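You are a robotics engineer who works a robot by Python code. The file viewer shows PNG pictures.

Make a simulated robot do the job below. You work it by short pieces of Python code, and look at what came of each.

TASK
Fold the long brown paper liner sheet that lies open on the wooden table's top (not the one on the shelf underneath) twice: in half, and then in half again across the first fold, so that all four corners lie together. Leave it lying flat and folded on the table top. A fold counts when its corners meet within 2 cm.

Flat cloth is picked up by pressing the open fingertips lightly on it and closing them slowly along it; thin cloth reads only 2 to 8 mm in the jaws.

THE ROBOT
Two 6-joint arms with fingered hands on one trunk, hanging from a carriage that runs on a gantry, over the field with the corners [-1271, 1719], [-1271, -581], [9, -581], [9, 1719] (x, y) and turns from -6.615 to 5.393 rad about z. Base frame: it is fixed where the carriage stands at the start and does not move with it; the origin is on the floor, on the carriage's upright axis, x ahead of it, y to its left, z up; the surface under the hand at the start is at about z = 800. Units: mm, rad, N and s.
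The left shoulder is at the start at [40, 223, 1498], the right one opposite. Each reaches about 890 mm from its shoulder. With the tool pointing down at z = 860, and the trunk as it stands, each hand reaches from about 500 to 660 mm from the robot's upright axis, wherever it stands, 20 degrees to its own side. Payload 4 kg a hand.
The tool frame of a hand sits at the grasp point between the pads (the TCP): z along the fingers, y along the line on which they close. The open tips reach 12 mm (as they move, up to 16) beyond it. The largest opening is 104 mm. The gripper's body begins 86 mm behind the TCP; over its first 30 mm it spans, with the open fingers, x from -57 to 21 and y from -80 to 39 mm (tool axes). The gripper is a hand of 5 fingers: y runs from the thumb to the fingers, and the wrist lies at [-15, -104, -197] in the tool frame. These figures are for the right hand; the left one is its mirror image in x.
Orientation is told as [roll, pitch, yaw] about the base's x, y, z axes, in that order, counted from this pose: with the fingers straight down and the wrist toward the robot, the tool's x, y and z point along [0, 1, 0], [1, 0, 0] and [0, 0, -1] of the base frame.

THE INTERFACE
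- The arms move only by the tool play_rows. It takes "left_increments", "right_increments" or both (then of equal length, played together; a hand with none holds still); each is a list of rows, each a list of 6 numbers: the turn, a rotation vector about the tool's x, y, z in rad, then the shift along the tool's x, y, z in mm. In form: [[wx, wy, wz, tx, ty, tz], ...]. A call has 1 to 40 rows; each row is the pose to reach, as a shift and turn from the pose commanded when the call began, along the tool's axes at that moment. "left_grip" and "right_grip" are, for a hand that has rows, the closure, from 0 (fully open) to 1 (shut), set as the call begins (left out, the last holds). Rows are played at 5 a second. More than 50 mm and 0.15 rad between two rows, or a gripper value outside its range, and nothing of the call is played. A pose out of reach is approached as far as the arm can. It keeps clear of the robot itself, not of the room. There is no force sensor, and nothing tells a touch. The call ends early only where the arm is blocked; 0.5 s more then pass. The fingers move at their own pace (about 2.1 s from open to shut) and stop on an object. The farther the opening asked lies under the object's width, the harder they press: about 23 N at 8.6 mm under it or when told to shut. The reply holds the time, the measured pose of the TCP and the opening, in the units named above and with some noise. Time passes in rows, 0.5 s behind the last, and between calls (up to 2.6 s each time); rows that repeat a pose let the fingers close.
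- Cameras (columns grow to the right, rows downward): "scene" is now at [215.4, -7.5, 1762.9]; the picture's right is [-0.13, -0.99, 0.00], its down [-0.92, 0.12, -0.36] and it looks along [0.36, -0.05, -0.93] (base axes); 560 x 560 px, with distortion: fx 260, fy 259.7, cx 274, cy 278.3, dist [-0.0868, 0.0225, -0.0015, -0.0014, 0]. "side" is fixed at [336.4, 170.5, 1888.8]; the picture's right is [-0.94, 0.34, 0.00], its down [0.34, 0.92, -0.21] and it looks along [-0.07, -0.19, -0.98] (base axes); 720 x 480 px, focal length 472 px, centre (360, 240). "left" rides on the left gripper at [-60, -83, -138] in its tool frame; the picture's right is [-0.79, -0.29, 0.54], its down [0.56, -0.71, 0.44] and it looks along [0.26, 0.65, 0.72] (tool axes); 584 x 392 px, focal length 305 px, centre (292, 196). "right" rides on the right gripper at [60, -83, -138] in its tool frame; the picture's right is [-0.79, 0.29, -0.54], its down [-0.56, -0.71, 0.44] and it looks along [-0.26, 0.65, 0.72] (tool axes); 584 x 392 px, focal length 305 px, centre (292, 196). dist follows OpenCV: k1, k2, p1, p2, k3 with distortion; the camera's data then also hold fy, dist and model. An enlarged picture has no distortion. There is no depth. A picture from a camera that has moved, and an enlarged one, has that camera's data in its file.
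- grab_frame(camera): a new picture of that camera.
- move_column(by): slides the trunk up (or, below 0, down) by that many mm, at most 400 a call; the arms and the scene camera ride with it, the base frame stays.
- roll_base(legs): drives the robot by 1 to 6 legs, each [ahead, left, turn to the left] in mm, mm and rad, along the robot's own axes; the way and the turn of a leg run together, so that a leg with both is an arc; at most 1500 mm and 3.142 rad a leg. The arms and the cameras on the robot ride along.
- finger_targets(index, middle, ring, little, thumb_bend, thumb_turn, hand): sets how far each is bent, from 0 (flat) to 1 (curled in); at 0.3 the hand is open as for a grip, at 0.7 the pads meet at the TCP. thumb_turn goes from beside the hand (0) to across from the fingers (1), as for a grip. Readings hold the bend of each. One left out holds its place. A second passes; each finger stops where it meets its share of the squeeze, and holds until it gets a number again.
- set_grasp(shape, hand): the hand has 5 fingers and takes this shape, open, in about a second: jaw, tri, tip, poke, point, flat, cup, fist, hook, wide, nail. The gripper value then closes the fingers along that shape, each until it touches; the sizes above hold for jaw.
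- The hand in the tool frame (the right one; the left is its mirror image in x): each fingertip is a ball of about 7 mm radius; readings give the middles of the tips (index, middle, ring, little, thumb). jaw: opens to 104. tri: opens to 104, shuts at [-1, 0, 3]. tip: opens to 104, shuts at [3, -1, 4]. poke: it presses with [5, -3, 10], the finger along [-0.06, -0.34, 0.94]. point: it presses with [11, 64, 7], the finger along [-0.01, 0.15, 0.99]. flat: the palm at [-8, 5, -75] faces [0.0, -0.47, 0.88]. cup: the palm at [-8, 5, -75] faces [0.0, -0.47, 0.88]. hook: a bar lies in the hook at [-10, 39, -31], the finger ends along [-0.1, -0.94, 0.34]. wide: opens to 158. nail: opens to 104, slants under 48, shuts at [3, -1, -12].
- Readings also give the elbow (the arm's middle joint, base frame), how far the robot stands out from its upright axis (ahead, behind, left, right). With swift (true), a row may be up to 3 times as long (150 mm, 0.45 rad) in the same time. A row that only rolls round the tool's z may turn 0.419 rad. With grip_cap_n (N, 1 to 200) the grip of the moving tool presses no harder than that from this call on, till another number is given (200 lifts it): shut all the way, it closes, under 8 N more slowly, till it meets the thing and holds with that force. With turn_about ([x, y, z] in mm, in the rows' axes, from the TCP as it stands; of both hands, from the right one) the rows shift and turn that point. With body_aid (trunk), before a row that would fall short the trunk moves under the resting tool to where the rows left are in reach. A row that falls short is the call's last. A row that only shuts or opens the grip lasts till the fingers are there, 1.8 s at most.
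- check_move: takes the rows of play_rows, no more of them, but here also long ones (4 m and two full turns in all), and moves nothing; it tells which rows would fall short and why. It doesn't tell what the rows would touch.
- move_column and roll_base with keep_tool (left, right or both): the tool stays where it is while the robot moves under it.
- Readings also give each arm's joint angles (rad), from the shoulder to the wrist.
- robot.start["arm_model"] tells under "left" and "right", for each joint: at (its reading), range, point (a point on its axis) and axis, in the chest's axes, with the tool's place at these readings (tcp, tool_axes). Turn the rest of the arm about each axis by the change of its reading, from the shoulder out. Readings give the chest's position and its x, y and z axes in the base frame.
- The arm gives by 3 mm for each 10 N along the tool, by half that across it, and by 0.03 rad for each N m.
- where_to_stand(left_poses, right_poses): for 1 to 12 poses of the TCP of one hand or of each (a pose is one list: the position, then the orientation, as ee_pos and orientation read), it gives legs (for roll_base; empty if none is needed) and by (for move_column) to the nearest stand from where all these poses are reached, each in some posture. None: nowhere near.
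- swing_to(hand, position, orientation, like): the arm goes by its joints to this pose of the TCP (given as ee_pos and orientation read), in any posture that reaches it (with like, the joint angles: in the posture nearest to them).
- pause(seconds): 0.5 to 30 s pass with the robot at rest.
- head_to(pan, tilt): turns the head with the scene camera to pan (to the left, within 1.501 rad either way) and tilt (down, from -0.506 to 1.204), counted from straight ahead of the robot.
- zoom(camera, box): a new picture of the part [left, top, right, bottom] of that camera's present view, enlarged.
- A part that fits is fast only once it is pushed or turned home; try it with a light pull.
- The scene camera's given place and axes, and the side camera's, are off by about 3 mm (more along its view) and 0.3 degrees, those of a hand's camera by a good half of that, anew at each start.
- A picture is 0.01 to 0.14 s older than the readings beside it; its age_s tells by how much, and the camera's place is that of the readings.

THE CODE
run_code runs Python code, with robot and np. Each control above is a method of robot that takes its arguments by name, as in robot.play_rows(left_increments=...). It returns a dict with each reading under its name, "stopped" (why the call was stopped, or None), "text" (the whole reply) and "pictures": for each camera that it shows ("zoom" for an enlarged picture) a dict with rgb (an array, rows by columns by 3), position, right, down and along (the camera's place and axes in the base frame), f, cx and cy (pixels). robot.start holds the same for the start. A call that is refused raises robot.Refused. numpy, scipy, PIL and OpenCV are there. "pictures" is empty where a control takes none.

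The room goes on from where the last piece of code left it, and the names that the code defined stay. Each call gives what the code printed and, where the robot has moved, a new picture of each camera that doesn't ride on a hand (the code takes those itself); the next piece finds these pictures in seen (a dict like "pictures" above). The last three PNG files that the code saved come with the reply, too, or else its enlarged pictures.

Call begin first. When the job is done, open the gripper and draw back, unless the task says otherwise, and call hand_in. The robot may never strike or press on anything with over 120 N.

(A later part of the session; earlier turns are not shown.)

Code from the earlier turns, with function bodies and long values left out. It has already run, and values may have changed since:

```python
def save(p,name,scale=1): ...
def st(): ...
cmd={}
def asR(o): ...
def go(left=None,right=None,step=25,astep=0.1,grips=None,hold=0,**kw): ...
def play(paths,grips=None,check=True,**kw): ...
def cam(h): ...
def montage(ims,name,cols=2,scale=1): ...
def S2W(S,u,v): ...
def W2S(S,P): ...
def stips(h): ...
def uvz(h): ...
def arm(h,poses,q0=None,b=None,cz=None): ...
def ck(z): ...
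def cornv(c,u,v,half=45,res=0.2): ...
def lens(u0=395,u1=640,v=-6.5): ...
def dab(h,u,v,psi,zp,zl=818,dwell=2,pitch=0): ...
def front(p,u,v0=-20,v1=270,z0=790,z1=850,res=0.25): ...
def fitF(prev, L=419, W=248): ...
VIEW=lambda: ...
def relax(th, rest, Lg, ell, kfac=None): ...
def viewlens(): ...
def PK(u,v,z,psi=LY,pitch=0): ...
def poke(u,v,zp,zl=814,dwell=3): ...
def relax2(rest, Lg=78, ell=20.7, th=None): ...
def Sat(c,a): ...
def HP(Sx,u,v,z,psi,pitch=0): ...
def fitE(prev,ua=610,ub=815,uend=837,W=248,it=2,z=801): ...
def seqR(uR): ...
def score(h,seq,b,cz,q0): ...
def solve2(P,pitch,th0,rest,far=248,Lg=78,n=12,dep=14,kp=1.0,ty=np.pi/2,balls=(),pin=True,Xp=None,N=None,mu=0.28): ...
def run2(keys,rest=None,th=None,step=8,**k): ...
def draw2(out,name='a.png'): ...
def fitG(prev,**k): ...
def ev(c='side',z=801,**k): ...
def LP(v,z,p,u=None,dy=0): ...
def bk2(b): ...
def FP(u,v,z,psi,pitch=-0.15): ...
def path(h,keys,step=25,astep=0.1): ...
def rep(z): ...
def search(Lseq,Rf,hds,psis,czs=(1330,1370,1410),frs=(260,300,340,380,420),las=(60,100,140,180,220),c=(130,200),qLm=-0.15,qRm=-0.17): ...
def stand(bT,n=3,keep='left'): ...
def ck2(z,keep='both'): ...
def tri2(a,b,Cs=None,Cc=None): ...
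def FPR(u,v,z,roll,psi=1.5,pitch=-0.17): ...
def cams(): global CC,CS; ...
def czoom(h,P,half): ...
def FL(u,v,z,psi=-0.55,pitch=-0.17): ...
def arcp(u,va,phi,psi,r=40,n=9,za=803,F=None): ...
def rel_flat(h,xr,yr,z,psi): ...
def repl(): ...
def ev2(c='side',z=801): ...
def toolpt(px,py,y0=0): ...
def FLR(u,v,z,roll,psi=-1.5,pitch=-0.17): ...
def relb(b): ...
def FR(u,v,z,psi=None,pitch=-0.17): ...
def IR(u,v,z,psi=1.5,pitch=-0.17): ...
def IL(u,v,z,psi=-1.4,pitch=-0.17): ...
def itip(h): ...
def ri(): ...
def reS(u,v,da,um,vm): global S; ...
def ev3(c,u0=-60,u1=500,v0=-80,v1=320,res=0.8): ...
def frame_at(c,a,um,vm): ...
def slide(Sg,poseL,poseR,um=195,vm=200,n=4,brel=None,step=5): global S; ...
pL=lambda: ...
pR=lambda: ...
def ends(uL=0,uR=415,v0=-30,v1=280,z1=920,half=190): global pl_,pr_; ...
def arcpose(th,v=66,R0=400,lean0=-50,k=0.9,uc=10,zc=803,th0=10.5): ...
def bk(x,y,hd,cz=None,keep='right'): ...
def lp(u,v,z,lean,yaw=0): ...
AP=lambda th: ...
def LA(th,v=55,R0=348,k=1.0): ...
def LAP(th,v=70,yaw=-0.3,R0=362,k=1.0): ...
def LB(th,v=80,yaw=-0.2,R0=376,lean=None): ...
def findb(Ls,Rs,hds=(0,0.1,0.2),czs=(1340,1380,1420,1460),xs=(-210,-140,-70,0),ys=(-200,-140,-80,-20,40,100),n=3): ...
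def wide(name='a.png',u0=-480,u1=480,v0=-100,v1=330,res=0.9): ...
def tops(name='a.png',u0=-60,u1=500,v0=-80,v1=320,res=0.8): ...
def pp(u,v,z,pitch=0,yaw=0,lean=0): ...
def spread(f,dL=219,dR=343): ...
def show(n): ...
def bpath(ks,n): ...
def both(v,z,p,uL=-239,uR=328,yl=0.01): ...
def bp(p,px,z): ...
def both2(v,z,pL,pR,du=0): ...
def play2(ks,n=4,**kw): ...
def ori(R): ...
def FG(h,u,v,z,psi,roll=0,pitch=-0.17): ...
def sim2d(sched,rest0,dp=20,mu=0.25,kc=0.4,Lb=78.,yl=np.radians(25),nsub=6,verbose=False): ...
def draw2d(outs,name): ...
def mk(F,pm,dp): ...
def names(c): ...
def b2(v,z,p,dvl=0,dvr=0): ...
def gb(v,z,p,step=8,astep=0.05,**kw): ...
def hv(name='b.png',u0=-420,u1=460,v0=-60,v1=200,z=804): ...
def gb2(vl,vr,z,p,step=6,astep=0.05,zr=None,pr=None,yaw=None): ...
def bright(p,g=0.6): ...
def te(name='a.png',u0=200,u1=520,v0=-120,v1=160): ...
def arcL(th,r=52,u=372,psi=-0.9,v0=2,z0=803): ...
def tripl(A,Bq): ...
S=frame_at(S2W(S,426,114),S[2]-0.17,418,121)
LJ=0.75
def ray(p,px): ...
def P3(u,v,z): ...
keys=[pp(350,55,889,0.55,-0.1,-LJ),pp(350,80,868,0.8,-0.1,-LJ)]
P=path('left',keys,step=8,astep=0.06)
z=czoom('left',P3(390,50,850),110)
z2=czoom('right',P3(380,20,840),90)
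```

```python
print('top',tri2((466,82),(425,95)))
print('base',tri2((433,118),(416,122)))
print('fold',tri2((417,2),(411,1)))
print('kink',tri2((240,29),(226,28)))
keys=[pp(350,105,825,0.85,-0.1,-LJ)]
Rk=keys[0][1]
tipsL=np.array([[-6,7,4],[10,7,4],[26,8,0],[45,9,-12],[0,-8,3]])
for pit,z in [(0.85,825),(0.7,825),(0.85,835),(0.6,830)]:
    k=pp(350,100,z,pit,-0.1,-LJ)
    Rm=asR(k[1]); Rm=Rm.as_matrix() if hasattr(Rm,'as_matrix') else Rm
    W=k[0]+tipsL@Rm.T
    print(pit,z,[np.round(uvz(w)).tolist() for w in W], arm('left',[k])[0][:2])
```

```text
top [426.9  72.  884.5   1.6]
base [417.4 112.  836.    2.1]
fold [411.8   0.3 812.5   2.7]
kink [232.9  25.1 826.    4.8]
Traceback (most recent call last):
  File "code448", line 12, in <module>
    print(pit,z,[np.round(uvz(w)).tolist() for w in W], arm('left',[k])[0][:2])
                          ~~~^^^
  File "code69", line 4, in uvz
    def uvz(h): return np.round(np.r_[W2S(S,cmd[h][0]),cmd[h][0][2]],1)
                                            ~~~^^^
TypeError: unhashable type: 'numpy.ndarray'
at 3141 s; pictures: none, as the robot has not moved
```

```python
def tipsat(k,h='left'):
    T=np.array([[6,7,4],[-10,7,4],[-26,8,0],[-45,9,-12],[0,-8,3]],float)
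    if h=='left': T[:,0]*=-1
    Rm=asR(k[1]); Rm=Rm.as_matrix() if hasattr(Rm,'as_matrix') else Rm
    W=k[0]+T@Rm.T
    return [np.round(np.r_[W2S(S,w),w[2]]).tolist() for w in W]
for pit,z in [(0.85,825),(0.7,825),(0.85,835),(0.6,830)]:
    k=pp(350,100,z,pit,-0.1,-LJ); print(pit,z,tipsat(k), arm('left',[k])[0][:2])
keys=[pp(349,92,850,0.85,-0.1,-LJ),pp(348,99,835,0.85,-0.1,-LJ)]
P=path('left',keys,step=6,astep=0.06)
r=play({'left':P})
st(); print(stips('left'))
te('a.png')
z=czoom('left',P3(390,70,830),110)
z2=czoom('right',P3(380,20,830),90)
montage([z['rgb'],z2['rgb']],'b.png',2)
wide('c.png',u0=-520,u1=480,v0=-200,v1=240)
```

```text
0.85 825 [[358.0, 105.0, 821.0], [345.0, 98.0, 813.0], [330.0, 94.0, 807.0], [308.0, 94.0, 804.0], [351.0, 93.0, 830.0]] [0.    0.163]
0.7 825 [[358.0, 105.0, 821.0], [345.0, 100.0, 813.0], [331.0, 97.0, 806.0], [308.0, 97.0, 802.0], [351.0, 92.0, 828.0]] [0.    0.256]
0.85 835 [[358.0, 105.0, 831.0], [345.0, 98.0, 823.0], [330.0, 94.0, 817.0], [308.0, 94.0, 814.0], [351.0, 93.0, 840.0]] [0.    0.193]
0.6 830 [[358.0, 106.0, 827.0], [345.0, 101.0, 818.0], [331.0, 99.0, 811.0], [309.0, 99.0, 807.0], [351.0, 92.0, 833.0]] [0.    0.309]
left [370.6, -239.0, 837.6] [-0.75, 0.85, -0.36] w 0.0 q [0.552, -0.129, 0.0, 0.812, 0.456, -1.506, 0.328]
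right [267.0, -364.6, 767.7] [0.0, -0.18, 1.354] w 96.0 q [0.094, -0.117, 0.0, 1.325, 0.719, -1.398, -1.614]
base [-111.2, -231.9, -0.145] chest [-110.9, -233.8, 1403.1] t 3143.1
[[355.0, 101.0, 835.0], [342.0, 95.0, 830.0], [328.0, 88.0, 825.0], [307.0, 90.0, 823.0], [348.0, 92.0, 843.0]]
at 3145 s; pictures: scene, side, a.png, b.png, c.png
```

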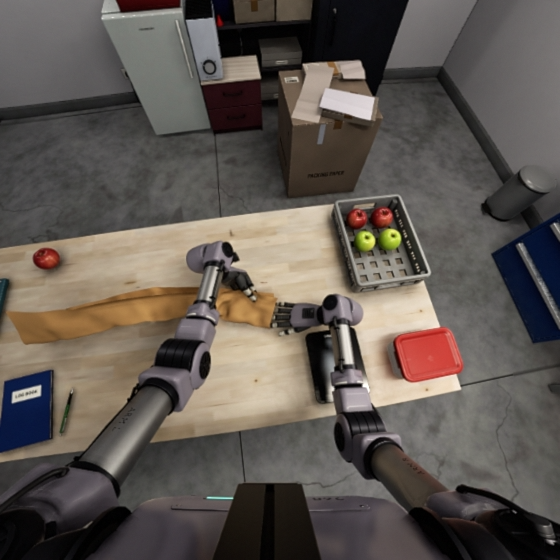

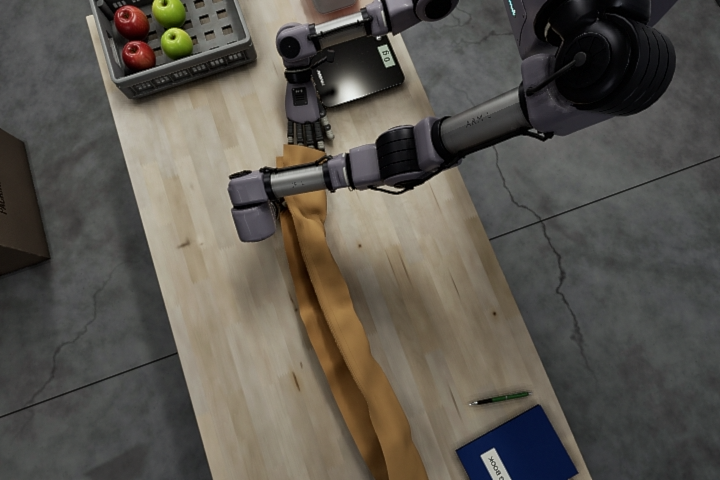

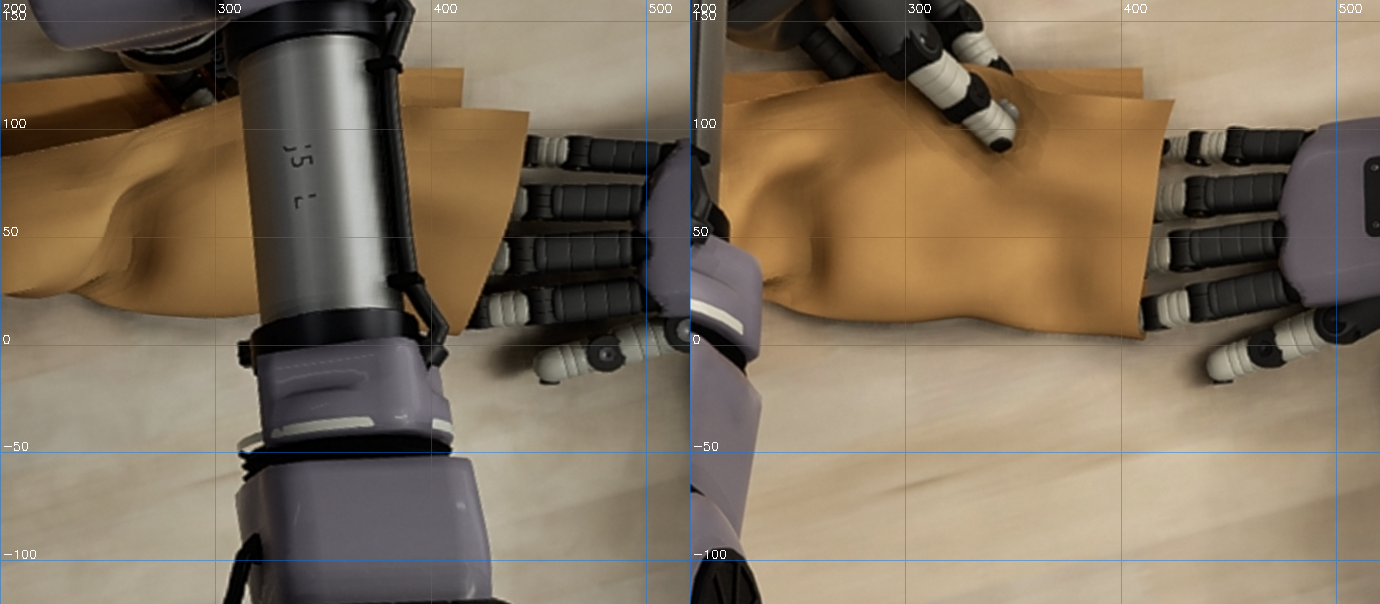

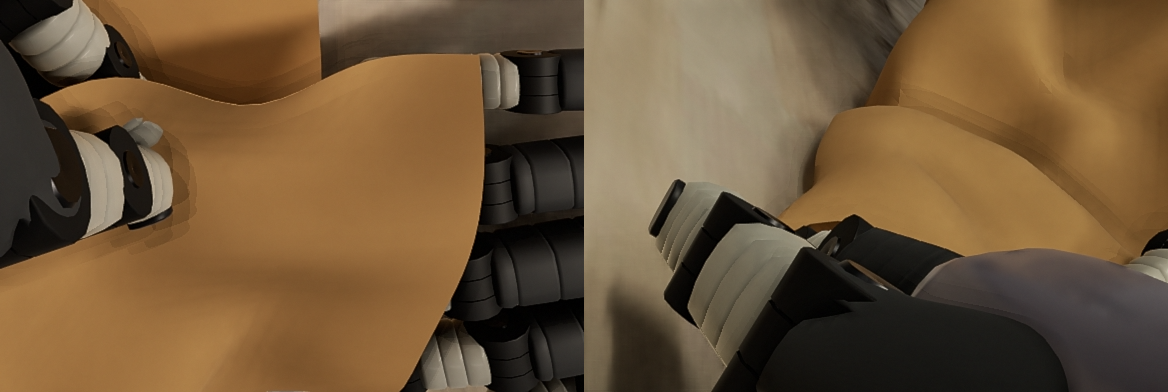

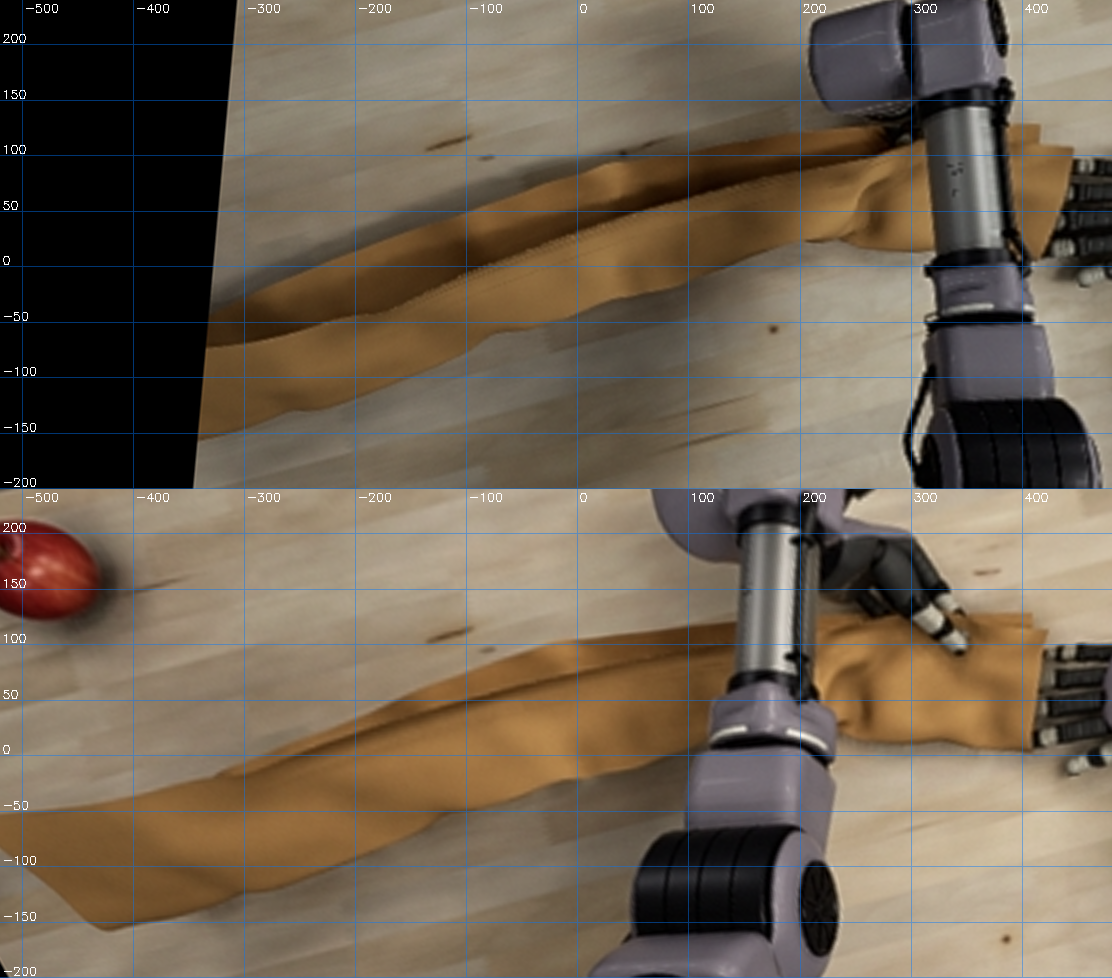

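```python
print('top',tri2((445,108),(425,113)));print('base',tri2((415,128),(410,127)))
keys=[pp(341,101,834,0.85,-0.1,-LJ),pp(337,104,830,0.85,-0.1,-LJ),pp(337,105,823,0.85,-0.1,-LJ)]
P=path('left',keys,step=4,astep=0.06)
r=play({'left':P})
st(); print(stips('left'))
te('a.png')
z=czoom('left',P3(390,70,830),110)
z2=czoom('right',P3(380,20,830),90)
montage([z['rgb'],z2['rgb']],'b.png',2)
wide('c.png',u0=-520,u1=480,v0=-240,v1=200)
```

```text
top [426.1 101.4 842.5   2.2]
base [410.8 125.4 810.    2.7]
left [379.1, -230.3, 823.3] [-0.754, 0.854, -0.363] w 0.0 q [0.623, -0.108, 0.0, 0.641, 0.482, -1.426, 0.276]
right [267.7, -363.9, 768.5] [0.002, -0.177, 1.348] w 96.0 q [0.096, -0.119, 0.0, 1.325, 0.716, -1.395, -1.606]
base [-111.2, -231.9, -0.145] chest [-110.7, -233.8, 1403.2] t 3146.6
[[344.0, 107.0, 821.0], [332.0, 100.0, 816.0], [316.0, 94.0, 812.0], [296.0, 96.0, 809.0], [338.0, 97.0, 829.0]]
at 3148 s; pictures: scene, side, a.png, b.png, c.png
```

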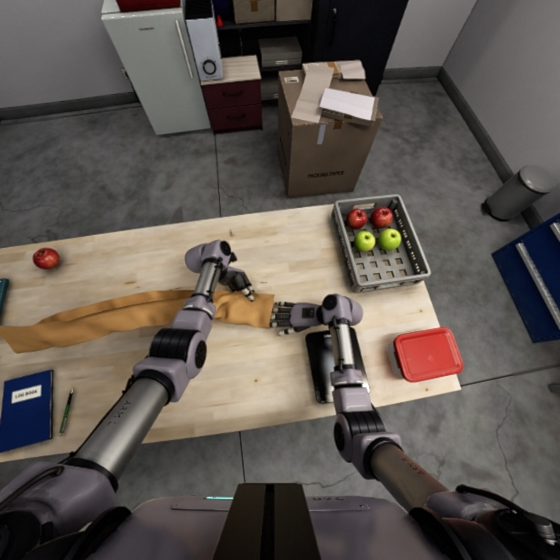

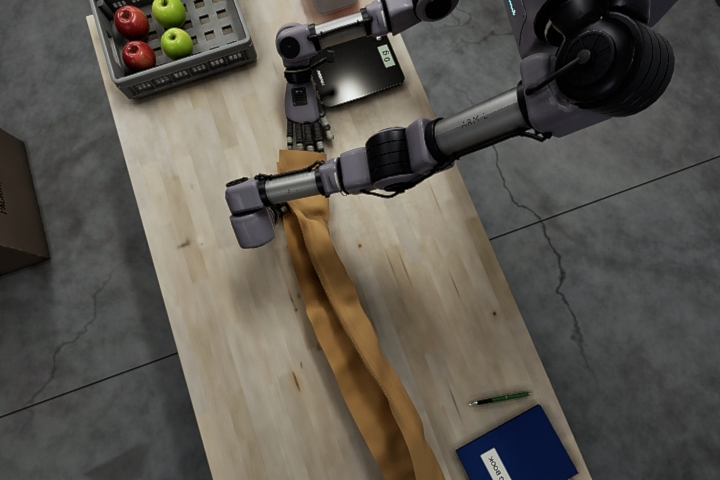

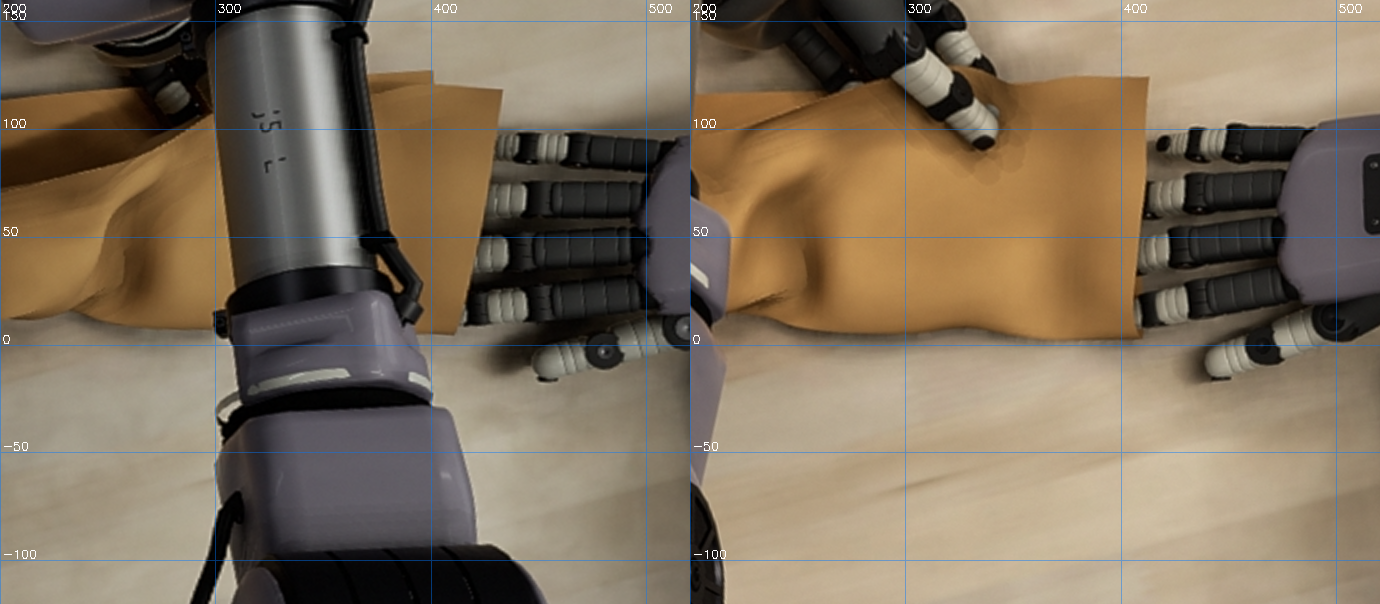

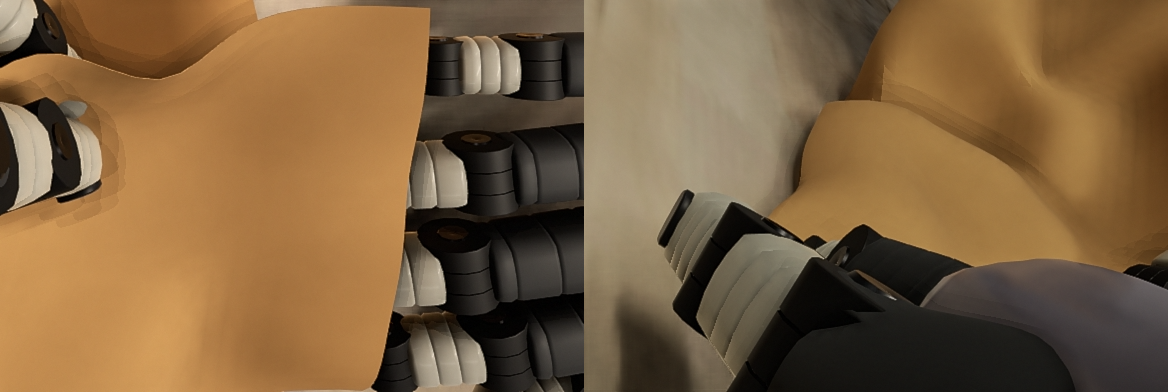

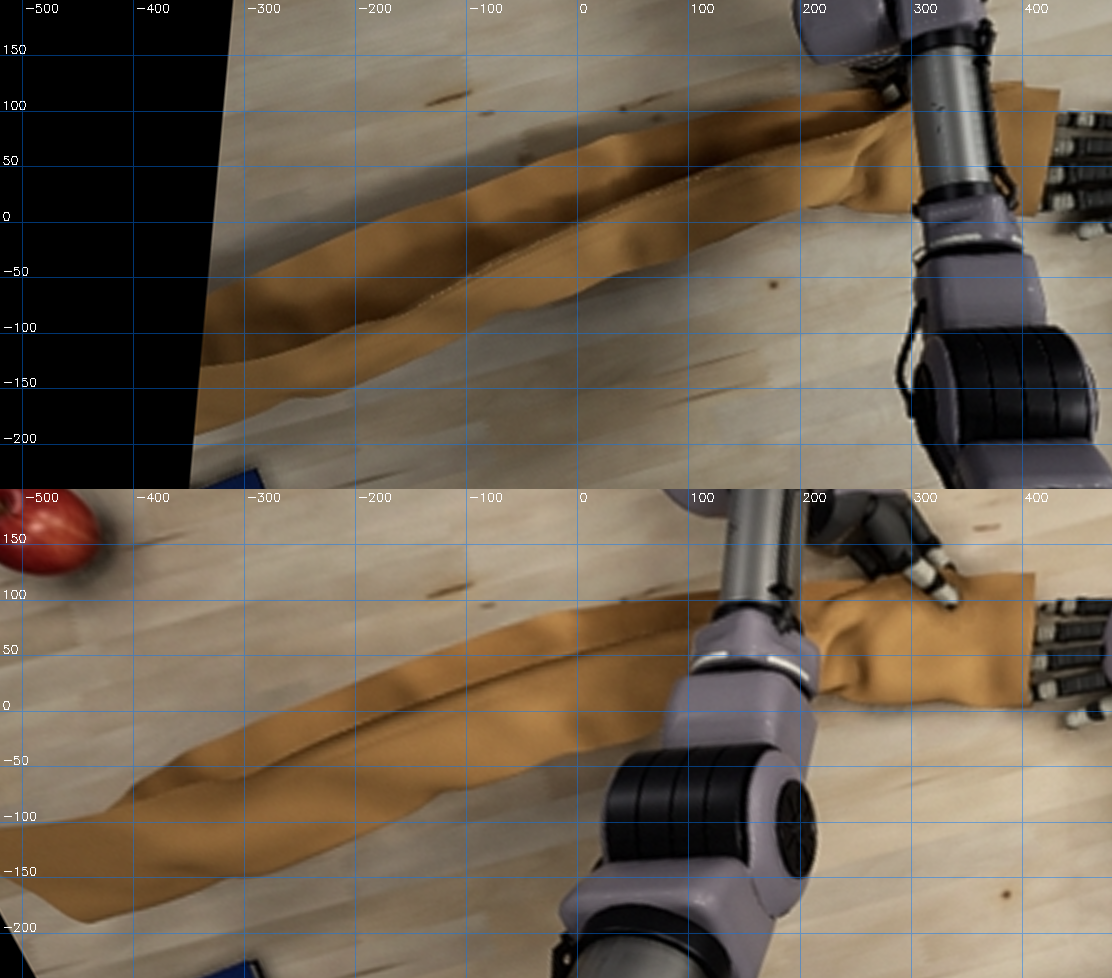

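```python
print(stips('right'), uvz('right'))
p0,Rr=cmd['right'][0].copy(),cmd['right'][1]
eu=np.r_[S2W(S,1,0)-S2W(S,0,0),0]; ev=np.r_[S2W(S,0,1)-S2W(S,0,0),0]; ez=np.array([0,0,1.])
r=go(left=pp(337,105,821.5,0.85,-0.1,-LJ),step=4)
keys=[(p0+ez*7+ev*2,Rr),(p0+ez*8+eu*15+ev*3,Rr),(p0+ez*12+eu*40+ev*3,Rr)]
r=play({'right':path('right',keys,step=5,astep=0.06)})
st(); print(stips('right'))
te('a.png')
z=czoom('left',P3(390,70,830),110)
z2=czoom('right',P3(400,40,820),90)
montage([z['rgb'],z2['rgb']],'b.png',2)
```

```text
[[404.0, 14.0, 810.0], [392.0, 40.0, 805.0], [401.0, 64.0, 810.0], [426.0, 89.0, 817.0], [448.0, -8.0, 825.0]] [495.9  31.4 767.9]
left [379.2, -230.0, 823.6] [-0.746, 0.85, -0.355] w 0.0 q [0.632, -0.106, 0.0, 0.628, 0.478, -1.417, 0.271]
right [259.5, -406.0, 779.4] [0.0, -0.169, 1.358] w 96.0 q [0.077, -0.031, 0.0, 1.395, 0.791, -1.452, -1.595]
base [-111.2, -231.9, -0.145] chest [-111.0, -233.8, 1403.1] t 3151.3
[[446.0, 16.0, 819.0], [435.0, 41.0, 816.0], [444.0, 66.0, 820.0], [467.0, 91.0, 828.0], [491.0, -6.0, 835.0]]
at 3151 s; pictures: scene, side, a.png, b.png
```

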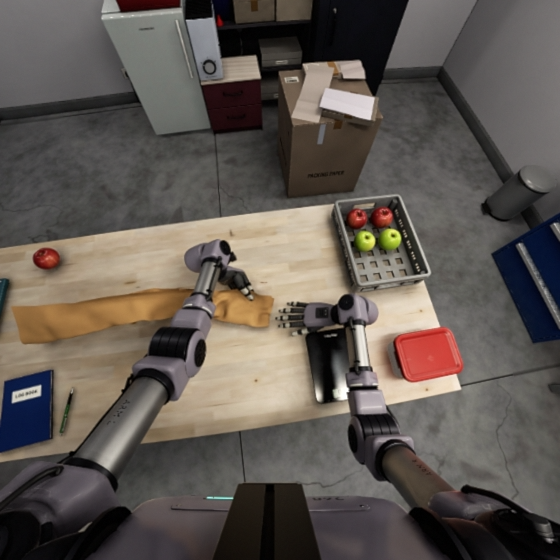

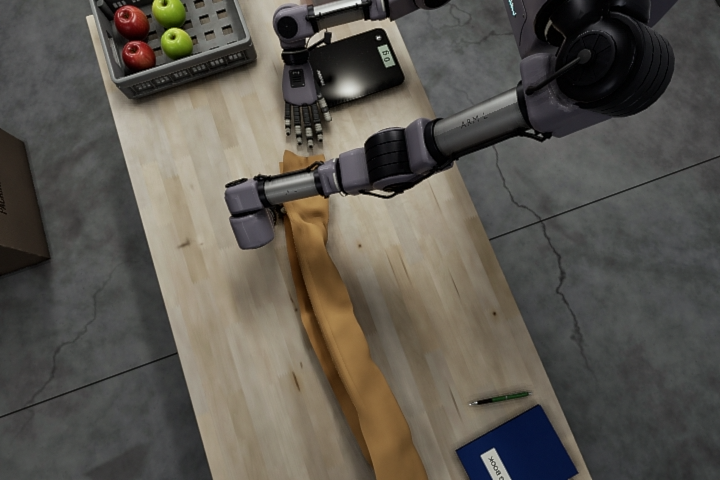

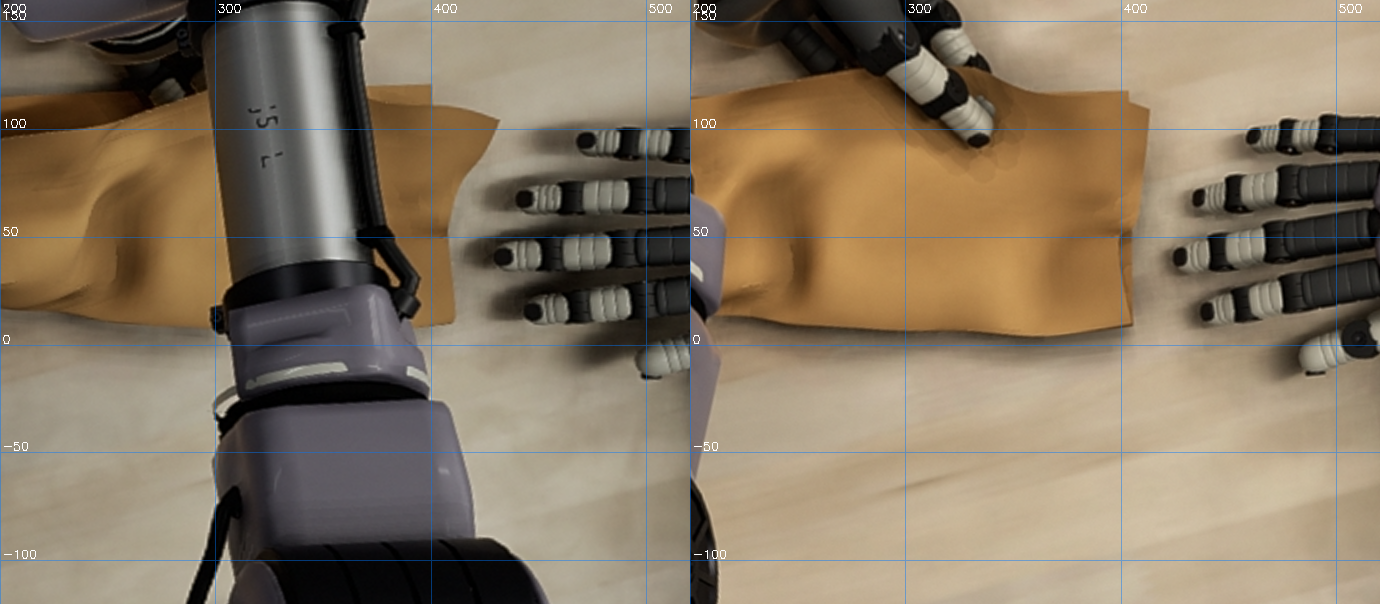

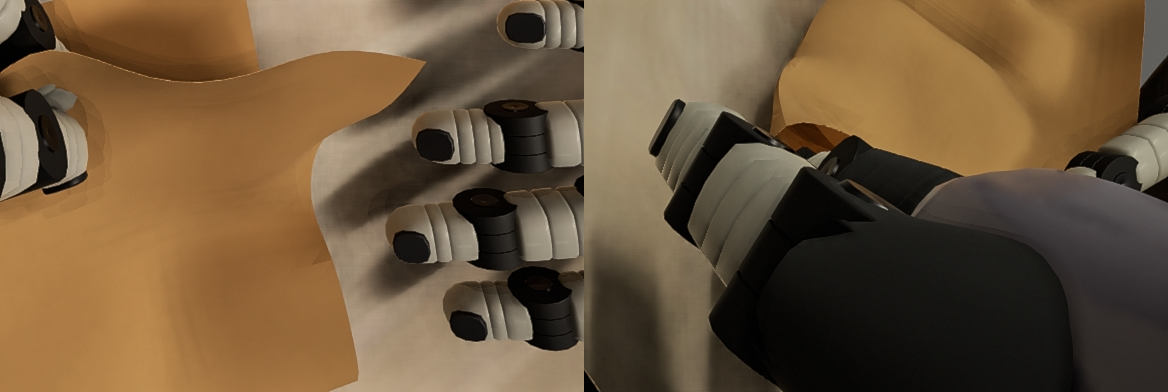

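```python
p1=cmd['right'][0].copy()
r=go(right=(p1+ez*75+eu*10+ev*10,Rr),step=20)
st()
pr=cam('right')
print(np.round(np.r_[W2S(S,pr['position']),pr['position'][2]]))
z2=czoom('right',P3(405,60,815),90)
save(z2,'a.png')
f=front(z2,405,v0=-20,v1=150,z0=790,z1=860,res=0.2)
print(type(f))
save(f,'b.png')
```

```text
left [379.2, -229.9, 823.7] [-0.746, 0.85, -0.355] w 0.0 q [0.632, -0.106, 0.0, 0.628, 0.48, -1.417, 0.271]
right [266.1, -418.6, 855.4] [-0.002, -0.169, 1.358] w 96.0 q [0.052, -0.005, 0.0, 1.667, 0.812, -1.625, -1.419]
base [-111.2, -231.9, -0.145] chest [-111.0, -233.7, 1403.1] t 3152.7
[655.  -9. 977.]
<class 'numpy.ndarray'>
at 3153 s; pictures: scene, side, a.png, b.png
```

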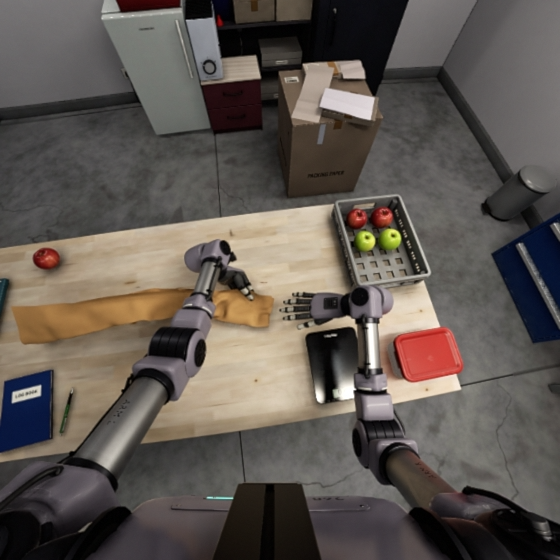

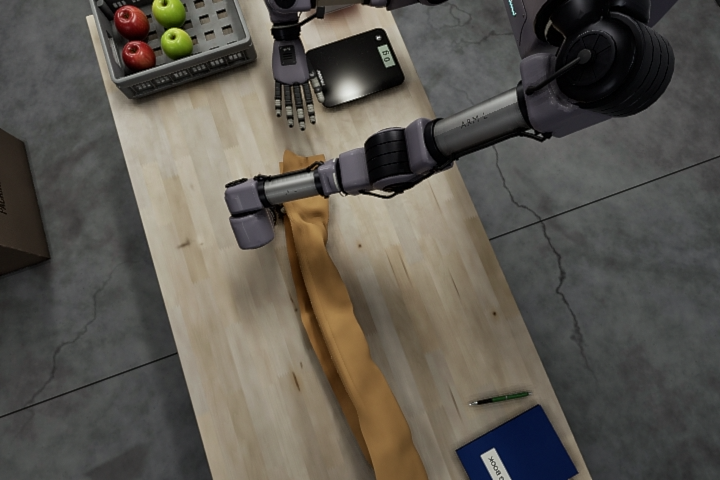

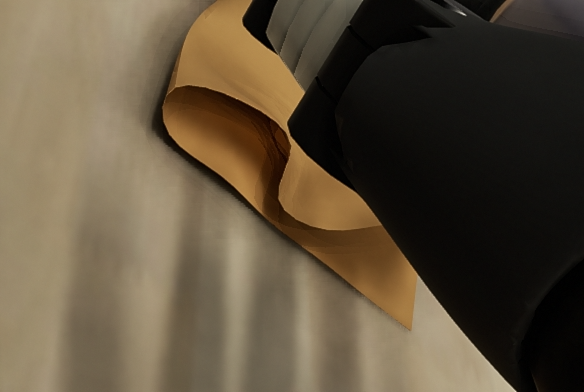

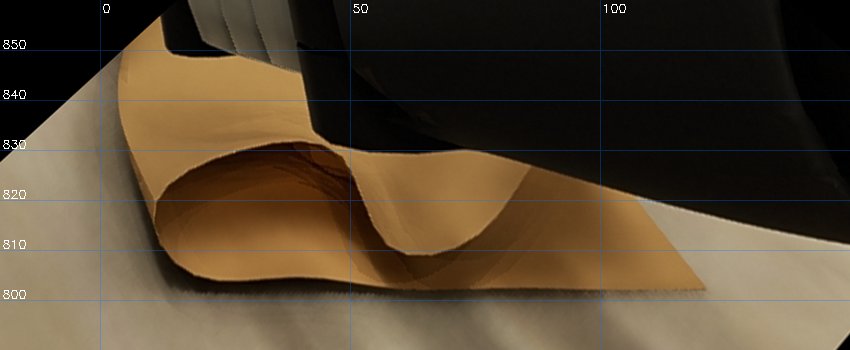

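```python
def midoff(h='right'):
    t=np.array(stips(h)[1]); c=uvz(h); return t-c
MO=midoff(); print(MO)
def RM(u,v,z,Rm=None,MO_=None):
    m=MO if MO_ is None else MO_
    return (P3(u-m[0],v-m[1],z-m[2]),Rr if Rm is None else Rm)
keys=[RM(430,48,880),RM(386,48,865),RM(386,48,842)]
r=play({'right':path('right',keys,step=12)})
print(stips('right'))
te('c.png')
keys=[RM(386,47,837),RM(386,39,830),RM(386,35,820)]
r=play({'right':path('right',keys,step=3)})
st(); print(stips('right'))
te('a.png')
z=czoom('left',P3(390,50,820),110)
z2=czoom('right',P3(400,20,815),70)
montage([z['rgb'],z2['rgb']],'b.png',2)
```

```text
[-100.9    6.6   37.1]
[[397.0, 22.0, 845.0], [385.0, 47.0, 842.0], [394.0, 71.0, 847.0], [418.0, 97.0, 854.0], [442.0, -0.0, 862.0]]
left [379.2, -229.9, 823.6] [-0.745, 0.849, -0.356] w 0.0 q [0.632, -0.106, 0.0, 0.628, 0.478, -1.417, 0.271]
right [265.1, -355.1, 781.2] [0.0, -0.171, 1.358] w 96.0 q [0.073, -0.148, 0.0, 1.393, 0.675, -1.435, -1.585]
base [-111.2, -231.9, -0.145] chest [-111.0, -233.7, 1403.1] t 3157.1
[[396.0, 9.0, 821.0], [384.0, 34.0, 818.0], [393.0, 58.0, 822.0], [417.0, 84.0, 830.0], [441.0, -14.0, 837.0]]
at 3157 s; pictures: scene, side, c.png, a.png, b.png
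```

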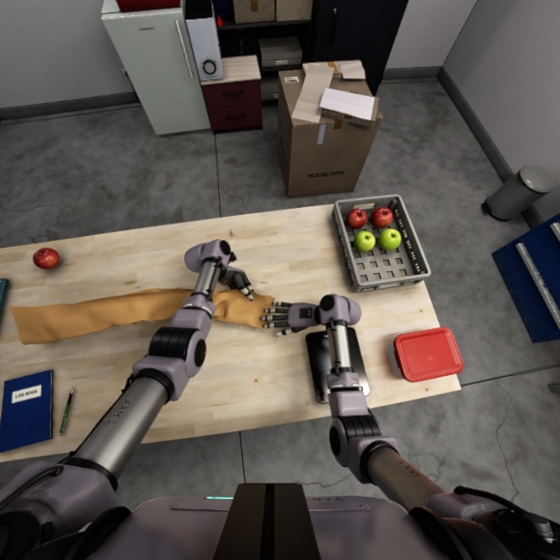

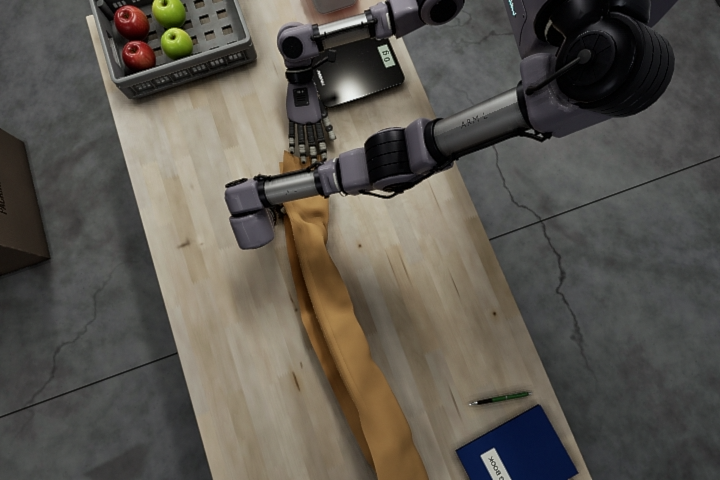

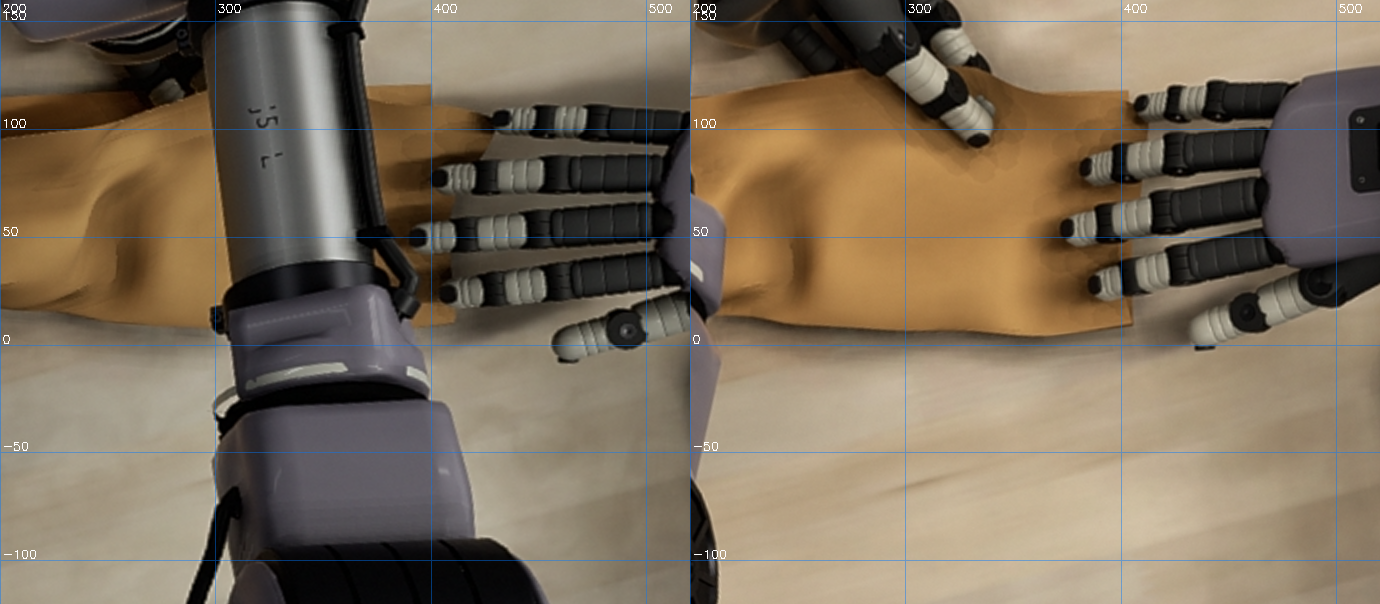

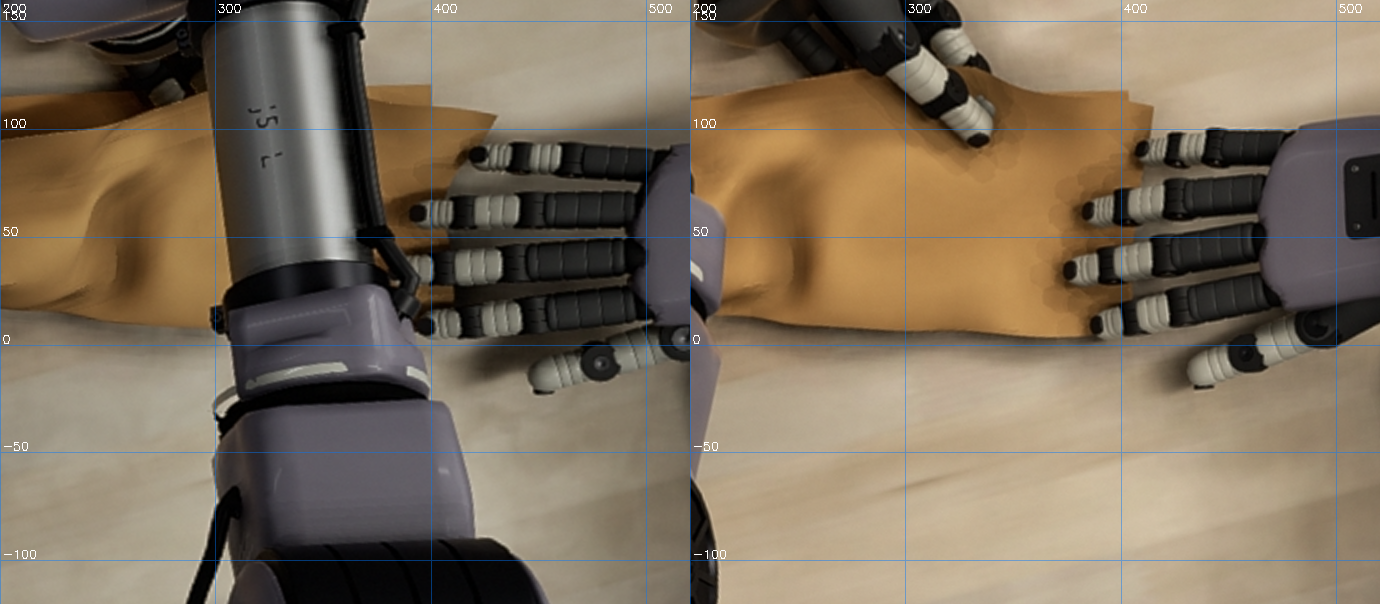

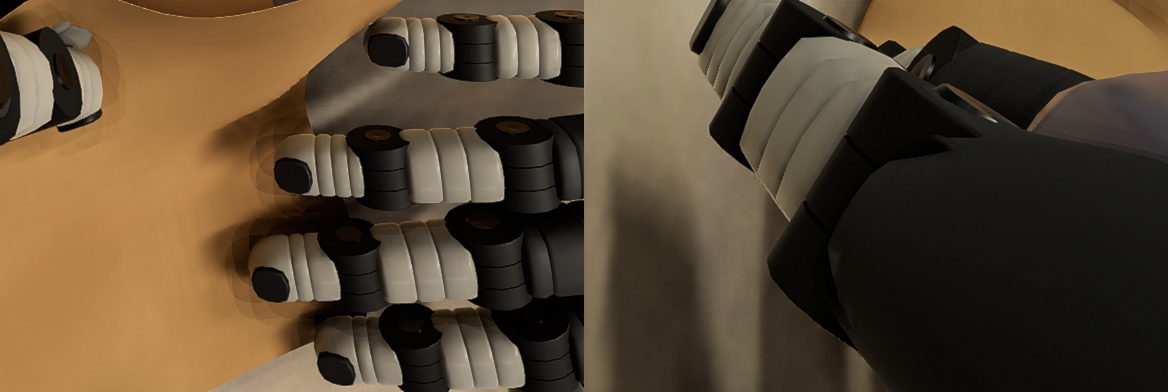

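```python
keys=[RM(386,33,812),RM(386,33,804)]
r=play({'right':path('right',keys,step=3)})
r=go(right=RM(386,33,802),hold=3)
print(stips('right'))
te('c.png')
keys=[RM(386,33,830),RM(420,45,870),RM(445,51,893)]
r=play({'right':path('right',keys,step=10)})
st()
te('a.png')
z2=czoom('right',P3(405,60,815),90)
f=front(z2,405,v0=-20,v1=150,z0=790,z1=860,res=0.2)
save(f,'b.png')
```

```text
[[398.0, 8.0, 810.0], [385.0, 32.0, 807.0], [394.0, 57.0, 810.0], [418.0, 83.0, 817.0], [442.0, -15.0, 824.0]]
left [379.3, -229.9, 823.7] [-0.745, 0.849, -0.356] w 0.0 q [0.632, -0.106, 0.0, 0.628, 0.48, -1.417, 0.271]
right [265.6, -417.8, 856.8] [0.0, -0.173, 1.356] w 96.0 q [0.052, -0.005, 0.0, 1.667, 0.812, -1.627, -1.419]
base [-111.2, -231.9, -0.145] chest [-110.9, -233.7, 1403.1] t 3165.1
at 3165 s; pictures: scene, side, c.png, a.png, b.png
```

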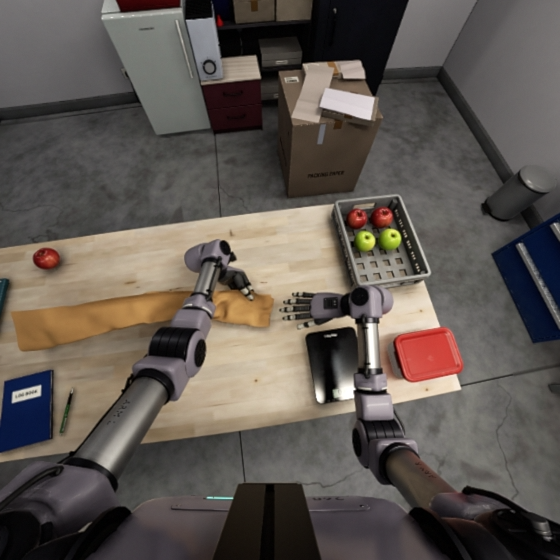

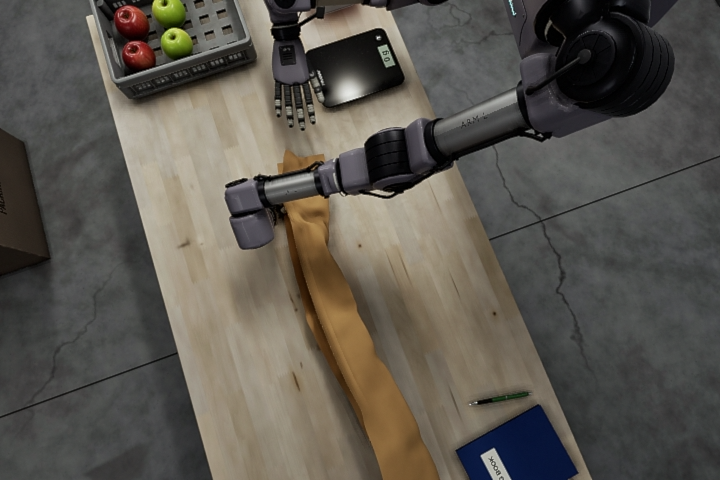

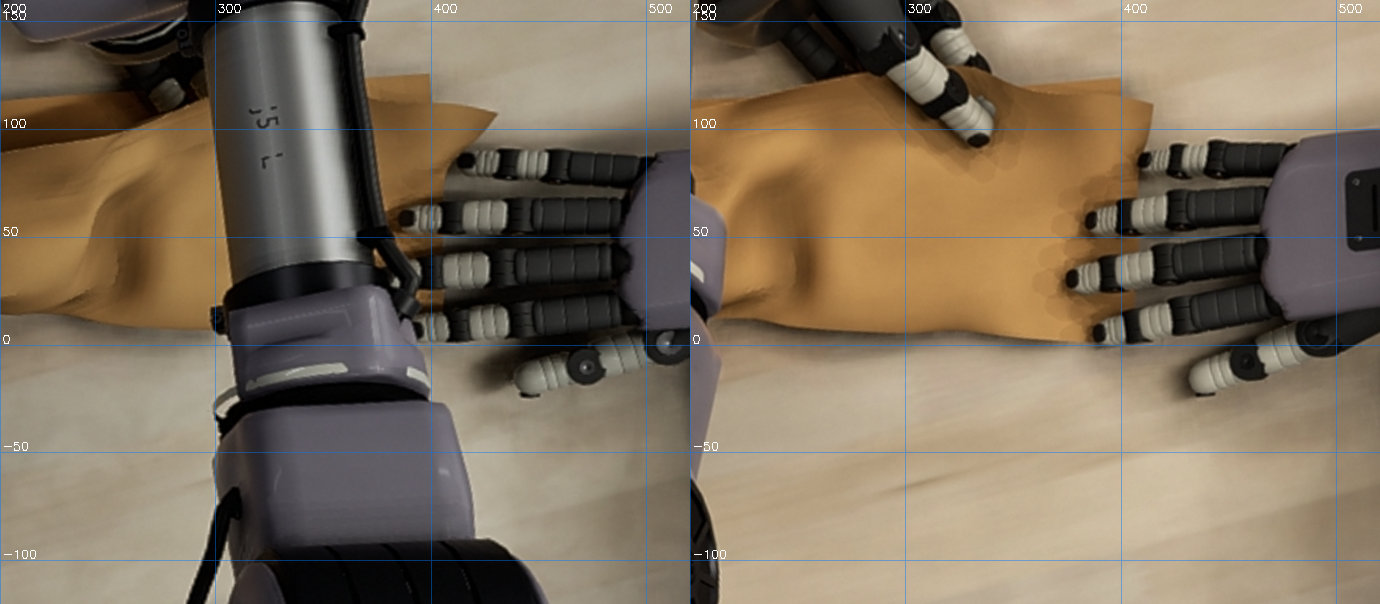

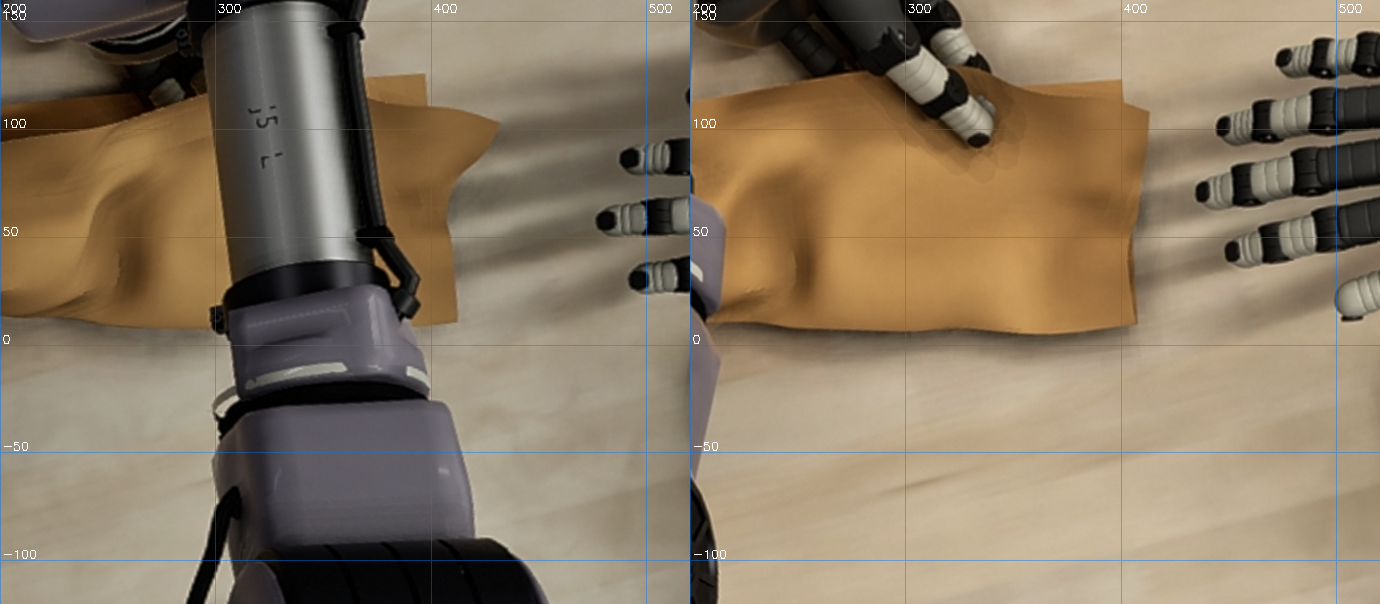

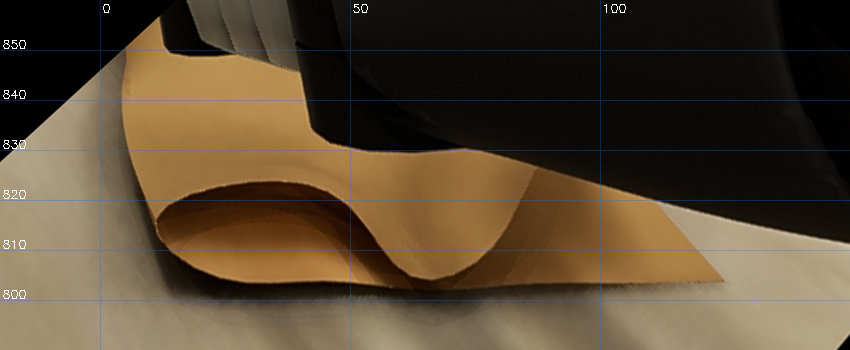

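```python
def zipR(u,vf,ztop=836,zb=806,drag=11,Rm=None,MO_=None,lift=860):
    keys=[RM(u,vf+10+drag,lift,Rm,MO_),RM(u,vf+10+drag,ztop,Rm,MO_)]
    play({'right':path('right',keys,step=15)})
    keys=[RM(u,vf+10+drag*0.4,ztop-9,Rm,MO_),RM(u,vf+10,ztop-20,Rm,MO_),RM(u,vf+10,zb,Rm,MO_)]
    play({'right':path('right',keys,step=4)})
    t=stips('right')[1]
    return t
def upR(dz=50):
    go(right=(cmd['right'][0]+ez*dz,cmd['right'][1]),step=15)
print(arm('right',[RM(360,10,806),RM(330,10,806),RM(300,8,806)]))
print(zipR(362,2))
te('c.png')
upR()
print(zipR(335,0))
te('a.png')
z=czoom('left',P3(360,40,820),110)
z2=czoom('right',P3(330,10,815),90)
montage([z['rgb'],z2['rgb']],'b.png',2)
st()
```

```text
[[ 0.     0.416  0.193  0.027 -0.208  0.     1.387  0.617 -1.391 -1.612]
 [ 0.     0.409  0.13   0.045 -0.271  0.     1.344  0.556 -1.36  -1.612]
 [ 0.     0.399  0.069  0.06  -0.332  0.     1.297  0.498 -1.322 -1.612]]
Traceback (most recent call last):
  File "code455", line 11, in <module>
    print(zipR(362,2))
          ~~~~^^^^^^^
  File "code455", line 3, in zipR
    play({'right':path('right',keys,step=15)})
    ~~~~^^^^^^^^^^^^^^^^^^^^^^^^^^^^^^^^^^^^^^
  File "code9", line 12, in play
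    if bad: raise RuntimeError('would fall short: %s'%bad)
            ^^^^^^^^^^^^^^^^^^^^^^^^^^^^^^^^^^^^^^^^^^^^^^
RuntimeError: would fall short: [('right hand would fall short', "row 6, 7, 8, 9 (row 6: the arm would meet the robot's body; short by 3.0 mm and 0.0 rad; another posture of the arm reaches the last pose; with body_aid the robot looks for a place from which the rows are in reach)")]
at 3165 s; pictures: scene, side
```

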